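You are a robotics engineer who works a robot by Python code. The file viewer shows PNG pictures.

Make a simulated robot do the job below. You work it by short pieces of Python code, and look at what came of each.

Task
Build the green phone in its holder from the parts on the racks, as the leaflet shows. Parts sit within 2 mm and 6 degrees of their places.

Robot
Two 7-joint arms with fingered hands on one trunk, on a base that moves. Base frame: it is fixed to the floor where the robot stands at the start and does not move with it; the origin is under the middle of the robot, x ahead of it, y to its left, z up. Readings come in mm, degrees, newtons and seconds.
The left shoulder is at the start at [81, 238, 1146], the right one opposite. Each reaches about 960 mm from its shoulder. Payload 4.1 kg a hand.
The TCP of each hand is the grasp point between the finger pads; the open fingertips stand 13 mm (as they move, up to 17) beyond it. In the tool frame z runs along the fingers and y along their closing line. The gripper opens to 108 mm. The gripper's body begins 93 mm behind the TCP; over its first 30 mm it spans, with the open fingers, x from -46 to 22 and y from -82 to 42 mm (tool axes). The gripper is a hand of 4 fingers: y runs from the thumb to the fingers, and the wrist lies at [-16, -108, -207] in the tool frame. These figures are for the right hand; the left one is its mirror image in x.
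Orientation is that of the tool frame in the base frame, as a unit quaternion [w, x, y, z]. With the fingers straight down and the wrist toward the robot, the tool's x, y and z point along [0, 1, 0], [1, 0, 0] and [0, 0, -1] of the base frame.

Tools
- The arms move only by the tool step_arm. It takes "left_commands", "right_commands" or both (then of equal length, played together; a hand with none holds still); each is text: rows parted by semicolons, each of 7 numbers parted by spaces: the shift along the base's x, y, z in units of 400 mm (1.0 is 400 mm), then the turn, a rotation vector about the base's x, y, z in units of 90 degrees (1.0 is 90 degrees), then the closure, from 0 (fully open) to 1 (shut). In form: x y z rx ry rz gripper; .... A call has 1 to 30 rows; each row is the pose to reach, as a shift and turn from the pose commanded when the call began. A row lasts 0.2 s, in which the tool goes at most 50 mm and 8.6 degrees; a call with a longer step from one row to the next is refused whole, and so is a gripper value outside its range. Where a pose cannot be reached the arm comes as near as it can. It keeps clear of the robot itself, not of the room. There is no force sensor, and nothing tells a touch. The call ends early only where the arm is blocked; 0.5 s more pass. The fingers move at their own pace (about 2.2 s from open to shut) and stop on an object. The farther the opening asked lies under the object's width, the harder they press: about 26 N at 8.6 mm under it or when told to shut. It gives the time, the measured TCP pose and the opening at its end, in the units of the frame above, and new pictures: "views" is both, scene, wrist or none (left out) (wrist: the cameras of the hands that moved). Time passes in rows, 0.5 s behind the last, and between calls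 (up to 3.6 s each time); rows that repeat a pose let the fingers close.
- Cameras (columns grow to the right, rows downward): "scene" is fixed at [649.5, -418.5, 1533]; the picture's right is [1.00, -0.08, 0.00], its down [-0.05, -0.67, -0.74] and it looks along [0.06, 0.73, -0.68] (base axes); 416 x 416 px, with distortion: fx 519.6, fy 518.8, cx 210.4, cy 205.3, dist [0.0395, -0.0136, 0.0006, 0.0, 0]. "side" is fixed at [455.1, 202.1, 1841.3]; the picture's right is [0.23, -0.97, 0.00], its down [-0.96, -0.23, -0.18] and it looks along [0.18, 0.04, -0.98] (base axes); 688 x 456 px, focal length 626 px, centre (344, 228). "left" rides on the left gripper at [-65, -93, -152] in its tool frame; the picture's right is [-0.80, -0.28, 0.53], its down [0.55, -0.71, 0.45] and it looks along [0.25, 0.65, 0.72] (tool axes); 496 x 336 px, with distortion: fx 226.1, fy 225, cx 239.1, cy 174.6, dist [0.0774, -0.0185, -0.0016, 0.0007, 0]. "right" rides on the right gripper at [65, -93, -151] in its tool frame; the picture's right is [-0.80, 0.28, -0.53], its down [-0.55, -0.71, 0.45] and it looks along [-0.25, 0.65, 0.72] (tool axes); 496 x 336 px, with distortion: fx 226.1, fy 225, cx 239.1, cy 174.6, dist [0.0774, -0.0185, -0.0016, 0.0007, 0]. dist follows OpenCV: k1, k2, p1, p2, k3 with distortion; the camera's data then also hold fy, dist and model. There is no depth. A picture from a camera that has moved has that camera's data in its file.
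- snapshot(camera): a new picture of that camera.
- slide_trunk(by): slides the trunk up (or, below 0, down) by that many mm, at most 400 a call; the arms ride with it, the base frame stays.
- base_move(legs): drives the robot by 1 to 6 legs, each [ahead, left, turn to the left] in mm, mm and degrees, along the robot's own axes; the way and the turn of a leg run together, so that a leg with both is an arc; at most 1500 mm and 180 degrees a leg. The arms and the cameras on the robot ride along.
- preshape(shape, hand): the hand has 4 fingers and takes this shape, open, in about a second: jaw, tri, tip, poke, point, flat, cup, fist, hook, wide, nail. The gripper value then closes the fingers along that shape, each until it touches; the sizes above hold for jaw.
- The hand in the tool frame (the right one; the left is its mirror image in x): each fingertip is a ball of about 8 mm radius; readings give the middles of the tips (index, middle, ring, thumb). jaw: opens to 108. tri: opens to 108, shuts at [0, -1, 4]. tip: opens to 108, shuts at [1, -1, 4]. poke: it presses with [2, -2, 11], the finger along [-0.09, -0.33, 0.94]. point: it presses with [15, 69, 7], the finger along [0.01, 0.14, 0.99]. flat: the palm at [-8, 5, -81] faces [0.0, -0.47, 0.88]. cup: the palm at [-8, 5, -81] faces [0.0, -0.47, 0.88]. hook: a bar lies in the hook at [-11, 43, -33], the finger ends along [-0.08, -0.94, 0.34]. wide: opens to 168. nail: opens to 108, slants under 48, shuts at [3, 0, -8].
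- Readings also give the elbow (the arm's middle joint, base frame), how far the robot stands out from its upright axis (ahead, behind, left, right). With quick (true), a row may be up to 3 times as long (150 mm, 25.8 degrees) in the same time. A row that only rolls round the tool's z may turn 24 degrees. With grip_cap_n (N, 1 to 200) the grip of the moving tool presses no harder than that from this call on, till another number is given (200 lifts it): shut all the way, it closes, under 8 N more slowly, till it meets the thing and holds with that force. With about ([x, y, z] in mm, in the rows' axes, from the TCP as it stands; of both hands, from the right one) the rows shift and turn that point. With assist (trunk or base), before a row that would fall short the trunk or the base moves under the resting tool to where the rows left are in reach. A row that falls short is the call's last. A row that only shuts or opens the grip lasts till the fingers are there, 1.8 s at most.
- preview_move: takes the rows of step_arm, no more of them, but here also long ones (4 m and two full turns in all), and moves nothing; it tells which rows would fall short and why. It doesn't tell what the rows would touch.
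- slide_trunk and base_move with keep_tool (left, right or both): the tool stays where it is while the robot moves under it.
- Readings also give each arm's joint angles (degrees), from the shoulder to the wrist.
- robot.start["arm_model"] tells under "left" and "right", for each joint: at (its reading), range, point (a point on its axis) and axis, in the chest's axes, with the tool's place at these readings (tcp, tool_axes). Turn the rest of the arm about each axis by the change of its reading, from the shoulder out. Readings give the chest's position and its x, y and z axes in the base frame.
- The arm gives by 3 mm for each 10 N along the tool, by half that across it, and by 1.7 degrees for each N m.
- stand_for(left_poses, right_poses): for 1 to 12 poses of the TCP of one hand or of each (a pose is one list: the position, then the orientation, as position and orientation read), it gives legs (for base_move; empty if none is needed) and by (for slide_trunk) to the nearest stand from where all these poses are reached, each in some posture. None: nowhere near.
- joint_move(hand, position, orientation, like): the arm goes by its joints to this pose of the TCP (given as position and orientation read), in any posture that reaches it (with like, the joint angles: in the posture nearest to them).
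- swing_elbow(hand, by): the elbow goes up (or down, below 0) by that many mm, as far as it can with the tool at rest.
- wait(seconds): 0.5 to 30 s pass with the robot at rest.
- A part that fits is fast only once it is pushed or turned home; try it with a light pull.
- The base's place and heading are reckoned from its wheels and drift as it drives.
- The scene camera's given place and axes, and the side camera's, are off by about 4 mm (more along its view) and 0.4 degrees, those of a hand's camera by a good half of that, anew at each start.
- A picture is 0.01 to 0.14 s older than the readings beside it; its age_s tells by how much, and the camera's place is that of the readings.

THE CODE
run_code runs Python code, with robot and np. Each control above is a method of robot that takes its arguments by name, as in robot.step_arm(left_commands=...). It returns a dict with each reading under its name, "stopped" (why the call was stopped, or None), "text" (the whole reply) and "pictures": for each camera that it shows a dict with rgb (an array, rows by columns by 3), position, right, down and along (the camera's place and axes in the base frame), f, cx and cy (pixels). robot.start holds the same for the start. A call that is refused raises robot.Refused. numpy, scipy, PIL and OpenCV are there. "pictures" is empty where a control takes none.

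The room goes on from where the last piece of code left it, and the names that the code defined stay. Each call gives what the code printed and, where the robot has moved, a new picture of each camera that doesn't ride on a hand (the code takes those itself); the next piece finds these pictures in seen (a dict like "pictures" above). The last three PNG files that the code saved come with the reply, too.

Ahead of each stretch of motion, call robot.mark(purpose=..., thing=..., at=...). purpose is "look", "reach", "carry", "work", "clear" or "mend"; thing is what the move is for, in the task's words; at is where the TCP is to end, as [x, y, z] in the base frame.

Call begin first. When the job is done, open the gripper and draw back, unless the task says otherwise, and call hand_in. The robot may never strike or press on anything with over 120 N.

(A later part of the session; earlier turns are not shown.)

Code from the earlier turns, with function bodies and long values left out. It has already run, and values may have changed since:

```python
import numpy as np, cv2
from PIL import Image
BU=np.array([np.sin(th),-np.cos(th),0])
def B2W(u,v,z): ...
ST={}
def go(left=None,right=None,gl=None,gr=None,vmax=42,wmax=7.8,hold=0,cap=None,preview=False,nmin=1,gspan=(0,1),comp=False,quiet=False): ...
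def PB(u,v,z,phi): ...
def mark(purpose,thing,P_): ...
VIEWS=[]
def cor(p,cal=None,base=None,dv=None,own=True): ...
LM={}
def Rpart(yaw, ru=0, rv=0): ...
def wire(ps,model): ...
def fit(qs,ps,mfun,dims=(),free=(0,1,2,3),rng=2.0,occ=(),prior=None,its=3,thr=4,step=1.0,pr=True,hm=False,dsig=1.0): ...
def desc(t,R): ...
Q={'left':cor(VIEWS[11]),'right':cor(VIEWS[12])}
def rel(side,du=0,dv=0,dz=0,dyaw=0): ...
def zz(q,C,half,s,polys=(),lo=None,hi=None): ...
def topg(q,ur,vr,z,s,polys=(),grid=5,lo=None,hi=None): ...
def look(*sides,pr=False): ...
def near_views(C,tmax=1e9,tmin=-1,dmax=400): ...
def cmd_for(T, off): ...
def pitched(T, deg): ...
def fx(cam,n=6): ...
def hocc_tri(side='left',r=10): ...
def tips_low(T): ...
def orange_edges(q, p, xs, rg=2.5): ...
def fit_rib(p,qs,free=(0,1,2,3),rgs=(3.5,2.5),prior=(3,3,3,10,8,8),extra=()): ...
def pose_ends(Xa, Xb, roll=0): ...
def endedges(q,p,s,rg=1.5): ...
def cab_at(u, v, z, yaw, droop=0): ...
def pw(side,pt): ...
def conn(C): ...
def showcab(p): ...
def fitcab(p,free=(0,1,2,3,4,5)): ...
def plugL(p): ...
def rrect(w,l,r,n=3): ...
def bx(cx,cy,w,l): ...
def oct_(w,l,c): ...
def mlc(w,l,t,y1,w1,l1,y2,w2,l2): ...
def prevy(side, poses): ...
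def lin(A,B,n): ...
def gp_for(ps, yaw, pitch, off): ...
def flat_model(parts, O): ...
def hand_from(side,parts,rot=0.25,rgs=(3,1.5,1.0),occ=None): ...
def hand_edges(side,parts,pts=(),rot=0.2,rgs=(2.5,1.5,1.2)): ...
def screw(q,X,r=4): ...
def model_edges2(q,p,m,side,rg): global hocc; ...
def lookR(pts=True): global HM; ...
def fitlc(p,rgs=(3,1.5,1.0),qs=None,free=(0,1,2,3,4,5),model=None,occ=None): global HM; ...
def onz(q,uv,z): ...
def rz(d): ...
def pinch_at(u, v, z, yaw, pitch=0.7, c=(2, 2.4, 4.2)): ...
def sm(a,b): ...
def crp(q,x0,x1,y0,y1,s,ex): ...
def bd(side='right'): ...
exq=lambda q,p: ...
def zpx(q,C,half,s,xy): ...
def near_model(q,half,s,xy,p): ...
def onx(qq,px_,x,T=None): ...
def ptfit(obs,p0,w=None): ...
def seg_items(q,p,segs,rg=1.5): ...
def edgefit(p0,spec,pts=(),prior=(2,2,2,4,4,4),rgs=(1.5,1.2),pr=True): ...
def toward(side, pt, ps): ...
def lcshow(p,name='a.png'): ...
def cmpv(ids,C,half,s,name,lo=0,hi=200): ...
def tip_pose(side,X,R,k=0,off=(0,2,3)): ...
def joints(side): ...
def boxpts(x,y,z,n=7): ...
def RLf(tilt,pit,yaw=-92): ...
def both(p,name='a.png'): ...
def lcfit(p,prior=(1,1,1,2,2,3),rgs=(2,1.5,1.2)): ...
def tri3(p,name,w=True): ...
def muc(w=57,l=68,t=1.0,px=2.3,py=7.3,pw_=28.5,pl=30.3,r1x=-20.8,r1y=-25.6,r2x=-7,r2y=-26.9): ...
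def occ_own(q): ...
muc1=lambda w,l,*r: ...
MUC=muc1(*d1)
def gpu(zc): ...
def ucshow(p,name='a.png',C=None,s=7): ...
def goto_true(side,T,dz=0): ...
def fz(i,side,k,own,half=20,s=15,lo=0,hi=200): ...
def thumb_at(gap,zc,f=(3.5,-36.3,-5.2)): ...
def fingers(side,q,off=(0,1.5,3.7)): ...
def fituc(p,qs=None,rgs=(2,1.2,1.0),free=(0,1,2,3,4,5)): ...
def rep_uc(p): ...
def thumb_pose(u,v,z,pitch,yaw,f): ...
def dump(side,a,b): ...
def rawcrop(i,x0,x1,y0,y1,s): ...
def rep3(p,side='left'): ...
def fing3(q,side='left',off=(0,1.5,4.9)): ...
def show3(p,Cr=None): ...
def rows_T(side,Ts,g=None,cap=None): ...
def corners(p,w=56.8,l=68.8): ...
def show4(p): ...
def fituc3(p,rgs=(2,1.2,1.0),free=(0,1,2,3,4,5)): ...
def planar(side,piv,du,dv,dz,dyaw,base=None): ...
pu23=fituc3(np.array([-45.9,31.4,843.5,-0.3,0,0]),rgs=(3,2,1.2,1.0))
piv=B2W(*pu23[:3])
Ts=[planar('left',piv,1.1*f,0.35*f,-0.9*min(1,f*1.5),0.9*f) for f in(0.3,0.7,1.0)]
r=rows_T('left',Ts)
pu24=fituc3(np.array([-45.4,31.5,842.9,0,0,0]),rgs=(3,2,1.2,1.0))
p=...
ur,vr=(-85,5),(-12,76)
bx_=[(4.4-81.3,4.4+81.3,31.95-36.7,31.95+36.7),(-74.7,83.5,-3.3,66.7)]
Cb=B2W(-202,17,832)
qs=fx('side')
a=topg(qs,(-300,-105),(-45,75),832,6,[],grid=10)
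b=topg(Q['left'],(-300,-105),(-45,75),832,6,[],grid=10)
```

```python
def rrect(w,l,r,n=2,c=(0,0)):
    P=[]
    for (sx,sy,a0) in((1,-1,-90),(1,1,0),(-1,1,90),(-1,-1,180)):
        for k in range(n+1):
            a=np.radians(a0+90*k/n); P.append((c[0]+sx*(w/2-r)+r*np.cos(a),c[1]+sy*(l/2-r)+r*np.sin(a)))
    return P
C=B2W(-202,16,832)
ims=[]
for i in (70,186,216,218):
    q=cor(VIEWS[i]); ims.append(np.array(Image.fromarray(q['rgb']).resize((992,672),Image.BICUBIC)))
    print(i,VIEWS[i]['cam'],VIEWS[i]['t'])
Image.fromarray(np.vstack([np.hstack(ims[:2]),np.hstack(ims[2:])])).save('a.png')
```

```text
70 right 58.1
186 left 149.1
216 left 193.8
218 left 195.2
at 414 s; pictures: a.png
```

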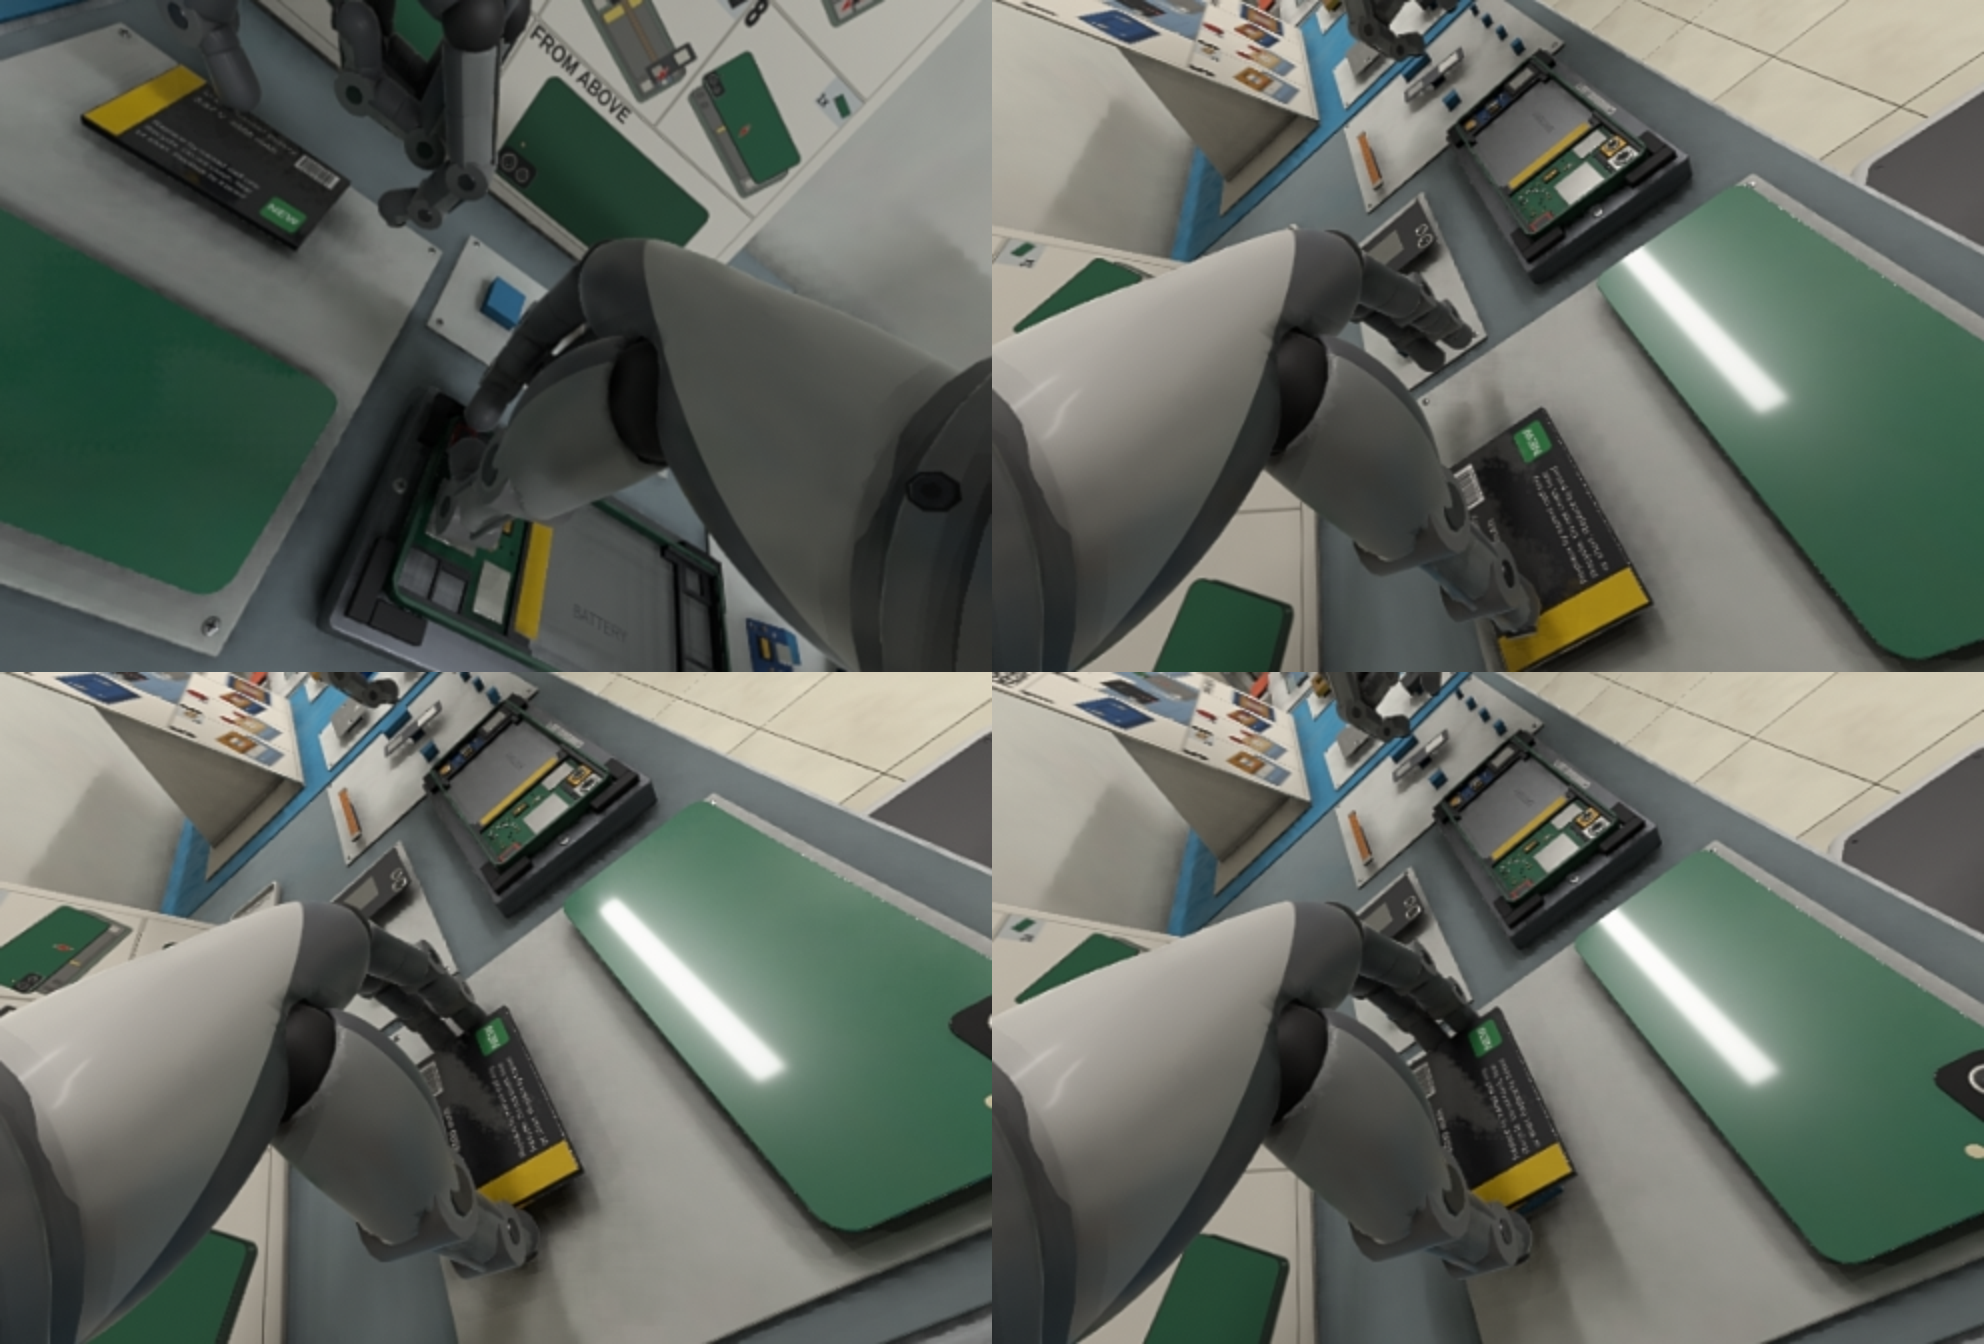

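```python
def mbc(L,W,r,t): return [(rrect(L,W,r,2),-t,0)]
def hm_all(q): return q
qa=[cor(VIEWS[i]) for i in (62,64,70,72,65,124,186,188,190)]
p=np.array([-201.5,16.5,832,0,0,0]); d=(163,73.8,8,1.0)
for rg in(4,2,1.2): p,d=fit(qa,p,mbc,dims=d,free=(0,1,2,3,4,5),rng=rg,hm=True,pr=True,dsig=2)
pbA,dbA=p.copy(),d.copy()
qb=[cor(VIEWS[i]) for i in (215,216,218,447,449,457,461,448,458,462)]
p=pbA.copy()
for rg in(3,2,1.2): p,_=fit(qb,p,lambda:mbc(*dbA),free=(0,1,2,3,4,5),rng=rg,hm=True,pr=True)
pb0=p.copy()
```

```text
pose [-201.39, 16.13, 832.81, -0.09, 0.66, 0.27] dims [164.53, 75.06, 6.79, -2.81] sd [0.07, 0.1, 0.61, 0.1, 0.27, 0.42, 0.2, 0.41, 0.38, 1.71] | n,med px [(62, 6, 0.14), (64, 5, 0.04), (70, 6, 0.06), (72, 5, 0.05), (65, 9, 0.36), (124, 9, 0.2), (186, 9, 0.24), (188, 10, 0.39), (190, 10, 0.48)]
pose [-201.41, 16.1, 832.47, -0.09, 0.62, 0.05] dims [164.6, 75.26, 6.95, -3.75] sd [0.06, 0.1, 0.5, 0.11, 0.25, 0.35, 0.18, 0.34, 0.33, 1.36] | n,med px [(62, 5, 0.18), (64, 6, 0.09), (70, 6, 0.13), (72, 5, 0.05), (65, 9, 0.32), (124, 9, 0.2), (186, 9, 0.19), (188, 10, 0.36), (190, 10, 0.38)]
pose [-201.42, 16.11, 832.24, -0.08, 0.6, -0.06] dims [164.57, 75.4, 6.93, -4.61] sd [0.06, 0.09, 0.51, 0.1, 0.24, 0.35, 0.18, 0.34, 0.31, 1.41] | n,med px [(62, 5, 0.13), (64, 6, 0.12), (70, 6, 0.13), (72, 5, 0.03), (65, 9, 0.26), (124, 9, 0.24), (186, 9, 0.27), (188, 10, 0.32), (190, 9, 0.39)]
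pose [-201.55, 15.58, 832.54, -0.39, 0.85, 0.27] dims [] sd [0.13, 0.09, 0.12, 0.12, 0.27, 0.13] | n,med px [(215, 9, 0.28), (216, 9, 0.13), (218, 9, 0.36), (447, 4, 0.49), (449, 4, 0.36), (457, 4, 0.3), (461, 4, 0.31), (448, 7, 1.0), (458, 3, 0.89), (462, 4, 1.14)]
pose [-201.62, 15.54, 832.57, -0.42, 0.89, 0.25] dims [] sd [0.12, 0.09, 0.11, 0.12, 0.26, 0.12] | n,med px [(215, 9, 0.24), (216, 9, 0.13), (218, 9, 0.33), (447, 4, 0.51), (449, 4, 0.39), (457, 4, 0.33), (461, 4, 0.28), (448, 7, 0.94), (458, 5, 0.82), (462, 2, 1.0)]
pose [-201.66, 15.52, 832.57, -0.34, 0.85, 0.23] dims [] sd [0.11, 0.1, 0.11, 0.12, 0.27, 0.12] | n,med px [(215, 8, 0.19), (216, 9, 0.14), (218, 8, 0.35), (447, 3, 0.5), (449, 4, 0.4), (457, 4, 0.28), (461, 4, 0.24), (448, 5, 0.51), (458, 4, 0.79), (462, 1, 0.74)]
at 414 s; pictures: none, as the robot has not moved
```

```python
def samples(q,ps,model,step=1.0,marg=1.0):
    R=Rpart(*ps[3:6]); C=R.T@(q['position']-B2W(*ps[:3])); S=[]
    for k,(poly,z0,z1) in enumerate(model):
        poly=np.array(poly,float)
        for j in range(len(poly)):
            a,b=poly[j],poly[(j+1)%len(poly)]; L=np.linalg.norm(b-a); d=(b-a)/L; n=np.array([d[1],-d[0]])
            z=z0 if (C[:2]-a)@n>0 else z1
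            m=min(marg,L/2-1e-3) if (len(poly)<12 or L>9) else L/2-1e-3
            for t in np.linspace(m,L-m,max(1,int((L-2*m)/step)+1)): S.append((k,j,t/L,z==z0))
    return S
def mbc(L,W,r,t): return [(rrect(L,W,r,4),-t,0)]
p=np.array([-201.5,16.2,832,0,0,0]); d=(163.5,74,7.5,1.0)
for rg in(3,2,1.2): p,d=fit(qa,p,mbc,dims=d,free=(0,1,2,3,4,5),rng=rg,hm=True,pr=True,dsig=1,step=2)
pbA,dbA=p.copy(),d.copy()
p=pbA.copy()
for rg in(3,2,1.2): p,_=fit(qb,p,lambda:mbc(*dbA),free=(0,1,2,3,4,5),rng=rg,hm=True,pr=True,step=2)
pb0=p.copy()
M=mbc(*dbA)
q=cor(VIEWS[218]); q2=cor(VIEWS[70])
Image.fromarray(np.vstack([np.hstack([zz(q,B2W(-270,50,832),(45,30),11,wire(pb0,M)),zz(q,B2W(-270,-5,832),(45,30),11,wire(pb0,M))]),np.hstack([zz(q2,B2W(-125,-15,832),(45,30),11,wire(pbA,M)),zz(q2,B2W(-125,50,832),(45,30),11,wire(pbA,M))])])).save('a.png')
```

```text
pose [-201.26, 16.08, 832.72, 0.09, 0.14, 0.27] dims [164.16, 74.73, 7.11, -0.31] sd [0.02, 0.02, 0.08, 0.02, 0.06, 0.06, 0.05, 0.06, 0.12, 0.39] | n,med px [(62, 91, 0.17), (64, 103, 0.18), (70, 102, 0.18), (72, 98, 0.18), (65, 168, 0.32), (124, 169, 0.2), (186, 169, 0.18), (188, 194, 0.44), (190, 195, 0.42)]
pose [-201.26, 16.09, 832.76, 0.08, 0.05, 0.31] dims [164.17, 74.71, 7.03, -0.14] sd [0.02, 0.01, 0.07, 0.02, 0.06, 0.05, 0.04, 0.06, 0.11, 0.36] | n,med px [(62, 113, 0.17), (64, 117, 0.18), (70, 109, 0.17), (72, 112, 0.19), (65, 168, 0.32), (124, 167, 0.2), (186, 169, 0.17), (188, 191, 0.42), (190, 191, 0.32)]
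pose [-201.27, 16.12, 832.77, 0.03, -0.01, 0.34] dims [164.21, 74.7, 7.05, -0.09] sd [0.02, 0.01, 0.07, 0.02, 0.06, 0.05, 0.04, 0.06, 0.11, 0.36] | n,med px [(62, 116, 0.14), (64, 117, 0.15), (70, 109, 0.13), (72, 115, 0.14), (65, 162, 0.25), (124, 166, 0.18), (186, 166, 0.13), (188, 177, 0.39), (190, 170, 0.29)]
pose [-201.22, 15.64, 832.53, 0.1, 0.37, 0.2] dims [] sd [0.02, 0.02, 0.03, 0.02, 0.05, 0.02] | n,med px [(215, 187, 0.2), (216, 187, 0.2), (218, 189, 0.3), (447, 81, 0.08), (449, 81, 0.08), (457, 76, 0.07), (461, 85, 0.08), (448, 176, 0.57), (458, 126, 0.43), (462, 149, 0.33)]
pose [-201.22, 15.64, 832.56, 0.11, 0.32, 0.23] dims [] sd [0.02, 0.02, 0.02, 0.02, 0.05, 0.02] | n,med px [(215, 186, 0.18), (216, 187, 0.18), (218, 183, 0.3), (447, 81, 0.07), (449, 80, 0.07), (457, 77, 0.07), (461, 85, 0.07), (448, 154, 0.42), (458, 107, 0.32), (462, 130, 0.3)]
pose [-201.23, 15.64, 832.56, 0.12, 0.31, 0.23] dims [] sd [0.02, 0.02, 0.02, 0.02, 0.05, 0.02] | n,med px [(215, 186, 0.14), (216, 187, 0.13), (218, 179, 0.25), (447, 81, 0.13), (449, 82, 0.12), (457, 77, 0.01), (461, 83, 0.13), (448, 153, 0.37), (458, 107, 0.25), (462, 120, 0.25)]
at 414 s; pictures: a.png
```

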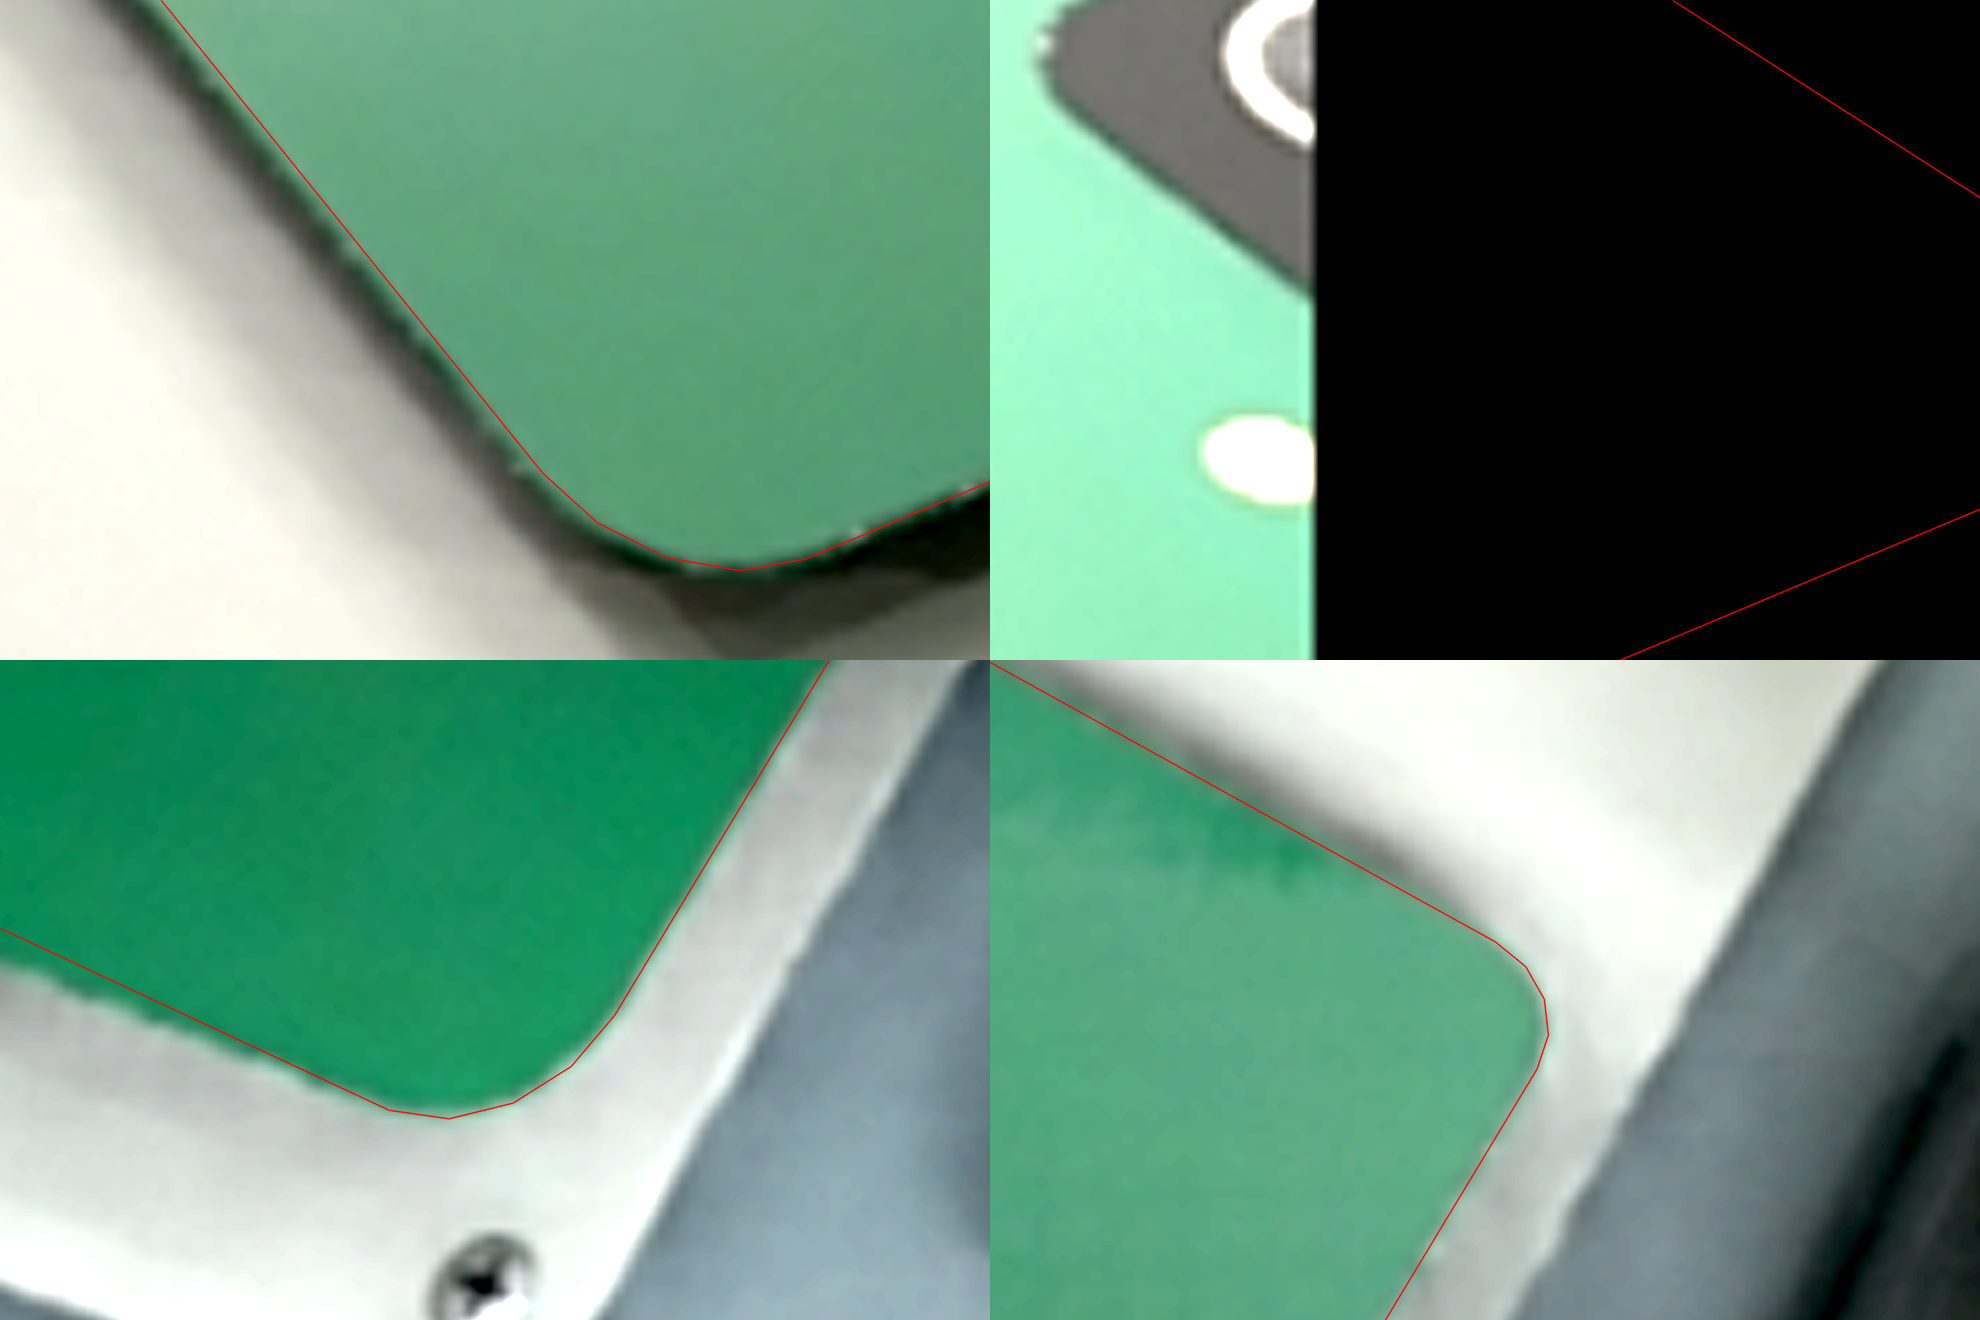

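```python
Cf=B2W(4.4,32.2,842.5)
nv=near_views(Cf,tmin=200,dmax=260); print(len(nv)); print(nv[:60])
def mfr(L,W,r): return [(rrect(L,W,r,4),0,0)]
for ids in ((447,449,455,457,461),(437,439,441,443,445),(438,440,442,444,446),(232,234),(186,218,219),(437,439,441,447,455,461,438,440,442,444,232,234,186,218)):
    qf=[cor(VIEWS[i]) for i in ids]
    p=np.array([4.4,32.2,842.5,0.3,0,0]); d=(163.2,74,7)
    for rg in(1.2,1.0): p,d=fit(qf,p,mfr,dims=d,free=(0,1,3),rng=rg,hm=True,pr=(rg==1.0),dsig=1,step=2)
pF,dF=p.copy(),d.copy()
```

```text
142
[(166, 386, [-73.0, 66.0, 986.0]), (167, 387, [-73.0, 66.0, 986.0]), (168, 384, [-76.0, 66.0, 986.0]), (171, 382, [-73.0, 68.0, 991.0]), (173, 389, [-73.0, 67.0, 993.0]), (173, 391, [-73.0, 67.0, 993.0]), (175, 413, [-72.0, 98.0, 985.0]), (177, 411, [-98.0, 96.0, 972.0]), (181, 415, [-74.0, 106.0, 988.0]), (181, 417, [-76.0, 106.0, 987.0]), (181, 421, [-82.0, 108.0, 982.0]), (182, 423, [-82.0, 107.0, 984.0]), (182, 425, [-82.0, 107.0, 984.0]), (182, 427, [-82.0, 107.0, 984.0]), (182, 433, [-82.0, 109.0, 984.0]), (183, 435, [-82.0, 109.0, 984.0]), (184, 302, [25.0, -64.0, 998.0]), (184, 308, [24.0, -65.0, 998.0]), (184, 409, [-112.0, 94.0, 972.0]), (185, 300, [26.0, -66.0, 998.0]), (185, 304, [25.0, -65.0, 998.0]), (185, 306, [25.0, -66.0, 998.0]), (185, 310, [25.0, -65.0, 998.0]), (185, 419, [-76.0, 106.0, 992.0]), (186, 429, [-84.0, 107.0, 989.0]), (186, 431, [-84.0, 107.0, 989.0]), (187, 298, [24.0, -65.0, 1001.0]), (188, 296, [13.0, -63.0, 1004.0]), (190, 373, [-109.0, 75.0, 990.0]), (190, 375, [-110.0, 78.0, 988.0]), (190, 377, [-111.0, 77.0, 987.0]), (190, 403, [-120.0, 108.0, 963.0]), (190, 407, [-114.0, 107.0, 971.0]), (190, 451, [20.0, -63.0, 1006.0]), (190, 453, [20.0, -64.0, 1006.0]), (190, 455, [21.0, -64.0, 1005.0]), (191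, 401, [-122.0, 108.0, 964.0]), (191, 405, [-118.0, 107.0, 968.0]), (191, 461, [28.0, -63.0, 1006.0]), (192, 449, [21.0, -63.0, 1009.0]), (192, 459, [25.0, -65.0, 1007.0]), (193, 312, [25.0, -66.0, 1007.0]), (193, 371, [-109.0, 74.0, 993.0]), (193, 399, [-123.0, 108.0, 966.0]), (194, 397, [-125.0, 109.0, 965.0]), (194, 457, [22.0, -67.0, 1009.0]), (195, 395, [-125.0, 109.0, 967.0]), (196, 447, [19.0, -65.0, 1013.0]), (197, 393, [-82.0, 82.0, 1012.0]), (204, 369, [-114.0, 83.0, 1001.0]), (205, 234, [-80.0, 90.0, 1021.0]), (205, 272, [-80.0, 90.0, 1020.0]), (206, 232, [-80.0, 91.0, 1021.0]), (206, 236, [-80.0, 90.0, 1021.0]), (206, 238, [-80.0, 90.0, 1021.0]), (206, 240, [-80.0, 90.0, 1021.0]), (206, 242, [-80.0, 90.0, 1021.0]), (206, 244, [-80.0, 90.0, 1021.0]), (206, 246, [-80.0, 91.0, 1021.0]), (206, 248, [-80.0, 91.0, 1021.0])]
pose [3.9, 31.81, 842.5, 0.27, 0.0, 0.0] dims [163.17, 73.35, 6.61] sd [0.49, 0.02, 0.02, 0.99, 0.03, 0.12] | n,med px [(447, 120, 0.11), (449, 130, 0.12), (455, 148, 0.12), (457, 132, 0.12), (461, 140, 0.13)]
pose [3.95, 30.98, 842.5, 0.53, 0.0, 0.0] dims [163.18, 73.92, 6.95] sd [0.49, 0.49, 0.04, 0.99, 0.99, 0.14] | n,med px [(437, 52, 0.13), (439, 52, 0.12), (441, 53, 0.12), (443, 53, 0.12), (445, 53, 0.12)]
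pose [4.58, 31.77, 842.5, 0.43, 0.0, 0.0] dims [160.21, 73.67, 6.6] sd [0.04, 0.02, 0.02, 0.08, 0.04, 0.21] | n,med px [(438, 208, 0.12), (440, 195, 0.12), (442, 205, 0.01), (444, 203, 0.12), (446, 203, 0.12)]
pose [3.92, 31.73, 842.5, 0.32, 0.0, 0.0] dims [162.78, 73.12, 7.07] sd [0.05, 0.01, 0.02, 0.1, 0.03, 0.2] | n,med px [(232, 146, 0.11), (234, 144, 0.12)]
pose [3.3, 31.79, 842.5, 0.33, 0.0, 0.0] dims [160.28, 73.28, 5.75] sd [0.07, 0.03, 0.03, 0.14, 0.06, 0.31] | n,med px [(186, 156, 0.12), (218, 152, 0.12), (219, 160, 0.14)]
pose [4.7, 31.7, 842.5, 0.31, 0.0, 0.0] dims [161.35, 73.2, 6.61] sd [0.04, 0.01, 0.01, 0.07, 0.02, 0.11] | n,med px [(437, 53, 0.25), (439, 53, 0.38), (441, 51, 0.45), (447, 103, 0.02), (455, 134, 0.12), (461, 118, 0.13), (438, 209, 0.24), (440, 197, 0.24), (442, 206, 0.21), (444, 204, 0.21), (232, 140, 0.11), (234, 142, 0.12), (186, 156, 0.25), (218, 149, 0.25)]
at 414 s; pictures: none, as the robot has not moved
```

```python
for k in('lens',): LM[k]['t1']=ST['clock']+3.0
MBC=[(rrect(164.2,74.7,7.05,4),-0.9,0)]
TgB=pitched(PB(-201.0,11.4,838.45,0.1),1.7); print(desc(*TgB))
mark('reach','green back cover',TgB)
off=(-1.8,-2.0,0.4)
def cmdT(T,dz=0):
    c=goto_true('left',(T[0]+[0,0,dz],T[1])); 
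    return (cmd_for((T[0]+[0,0,dz],T[1]),off)[0],c[1])
W=[rel('left',-2,0,9),rel('left',-25,-2,18),cmdT((TgB[0]+14*BU,TgB[1]),33),cmdT(TgB,22),cmdT(TgB,4.5)]
go(left=W,gl=0.185,preview=True)
r=go(left=W,gl=0.185,vmax=34,gspan=(0.15,0.65),cap=10,quiet=True); print(r['stopped'],bd('left'),ST['left_fingertips'],ST['clock'])
look('left','right')
rep3(pb0)
pu25=fituc3(np.array([-45.9,31.4,842.8,-0.3,0,0])); print(corners(pu25).round(2)); show4(pu25)
Image.fromarray(np.hstack([Q['left']['rgb'],Q['right']['rgb']])).resize((1984,672),Image.BICUBIC).save('b.png')
```

```text
[-201.0, 11.4, 838.45] yaw 0.10 tilt 1.70 0.00
8 rows every row is in reach
left fingertips at the last pose, as now bent (base frame): [[556.0, 431.0, 839.0], [550.0, 448.0, 839.0], [512.0, 451.0, 901.0], [508.0, 422.0, 838.0]]
None (104.53, 90.9, [-9.2, 51.6, 3.8], [6.1, -51.8, 2.6], [-202.2, 11.0, 841.3]) [[-9.2, 51.6, 3.8], [8.7, 51.2, 3.8], [27.0, -7.9, -59.9], [6.1, -51.8, 2.6]] 416.3
#463 left [-200.97, 10.61, 841.85] yaw 0.41 tilt 1.81 -0.02 | true-cmd [-1.77, -2.79, -0.7] open 90.9 [-9.2, 51.6, 3.8] [6.1, -51.8, 2.6] [n 39 med 0.06 sd 0.18 ph [0.4, -0.15, 0.05]]
#464 right [169.3, 99.89, 881.13] yaw 87.60 tilt -0.10 0.07 | true-cmd [0.22, -0.57, -0.44] open 21.1 [1.9, 18.1, -6.9] [0.1, -18.8, -9.6] [n 59 med 0.13 sd 0.20 ph [0.4, -0.15, 0.05]]
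index bench [-192.1   64.   836. ] part frame [ 9.2 48.3  3.3]
middle bench [-210.    63.5  836. ] part frame [-8.7 47.9  3.2]
thumb bench [-206.7  -39.5  834. ] part frame [ -5.6 -55.1   1.7]
pose [-46.74, 31.45, 842.75, -0.28, 0.25, 1.1] dims [] sd [0.02, 0.03, 0.03, 0.05, 0.06, 0.05] | n,med px [(463, 330, 0.12), (464, 324, 0.12)]
[[-75.3  -2.8 843.1]
 [-18.5  -3.1 842. ]
 [-18.2  65.7 842.4]
 [-75.   66.  843.4]]
at 416 s; pictures: scene, side, a.png, b.png
```

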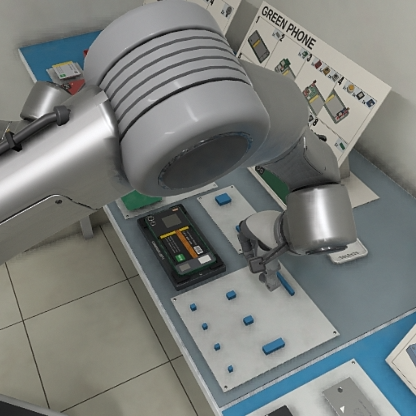

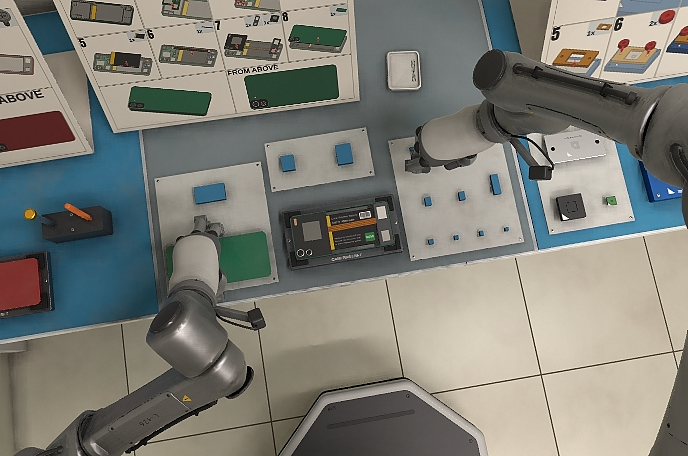

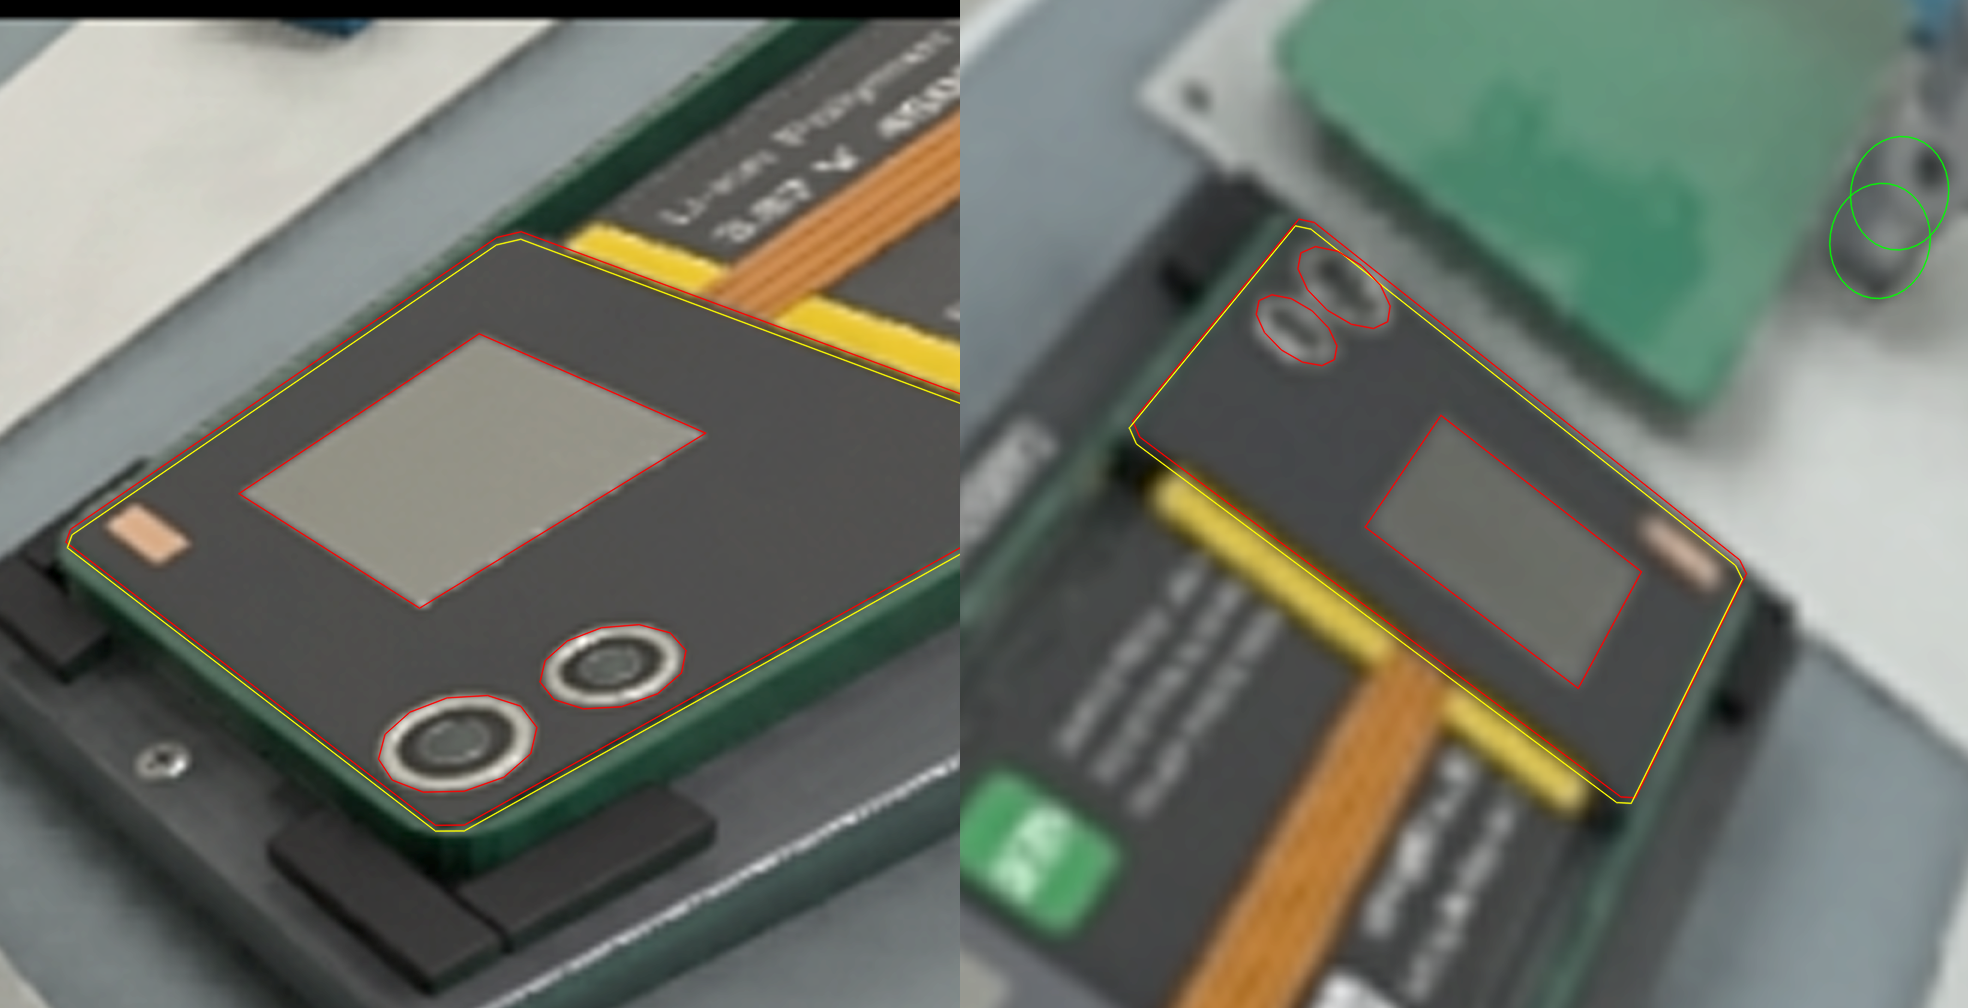

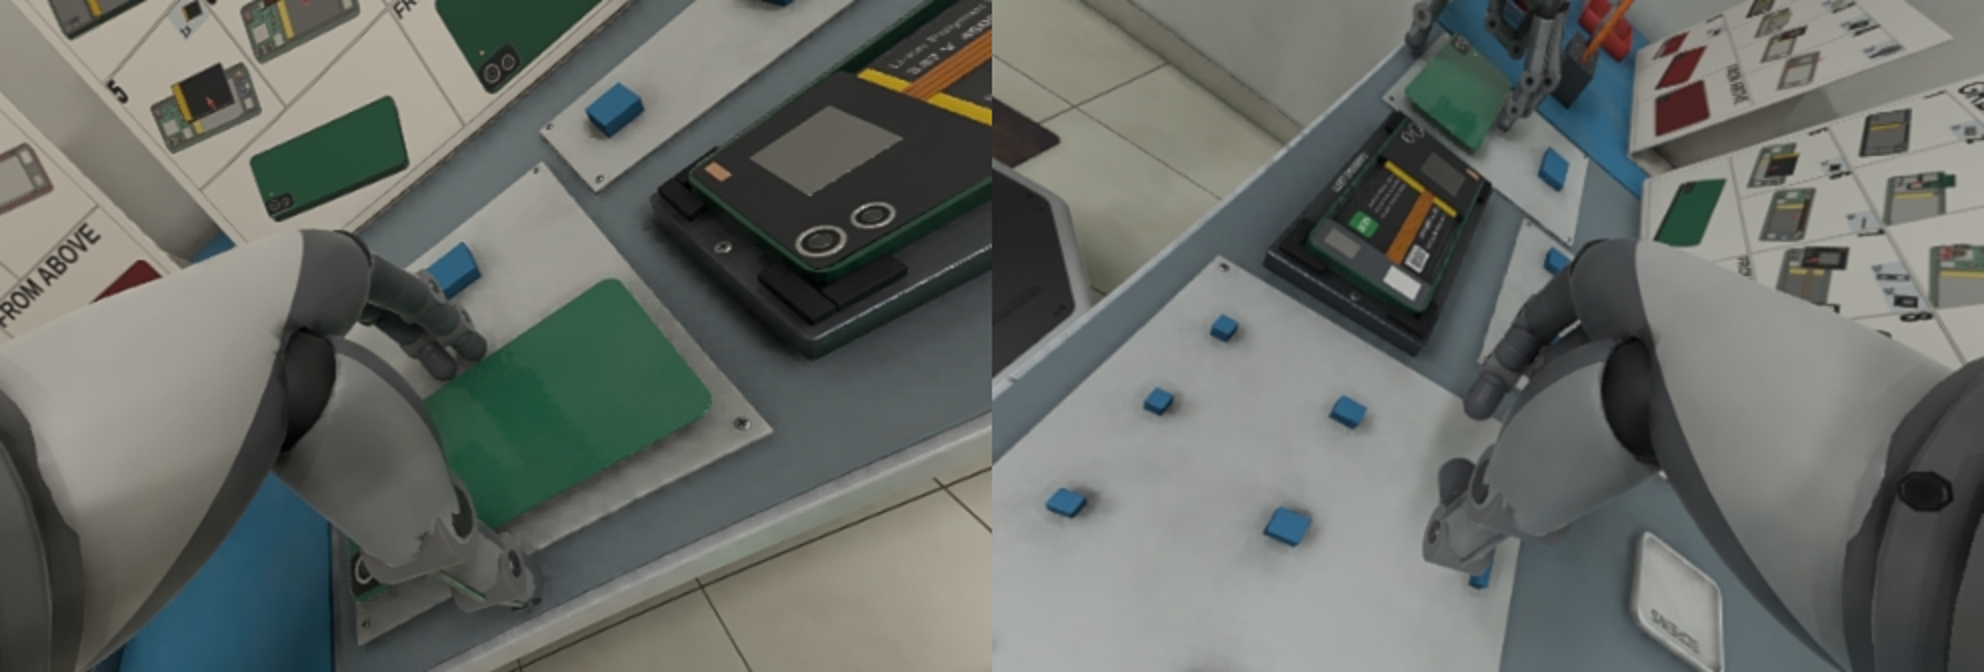

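```python
a=zz(Q['left'],B2W(-72,31,842.5),(62,45),15,[],lo=10,hi=130)
Image.fromarray(a).save('a.png')
ur,vr=(-86,-10),(-12,76)
bx_=[(4.2-81.5,4.2+81.5,31.5-36.65,31.5+36.65)]
a=topg(Q['left'],ur,vr,842.5,12,bx_,grid=5,lo=0,hi=130)
b=topg(cor(VIEWS[391]),ur,vr,842.5,12,bx_,grid=5,lo=0,hi=130)
Image.fromarray(np.hstack([a,b])).save('b.png')
```

```text
at 416 s; pictures: a.png, b.png
```

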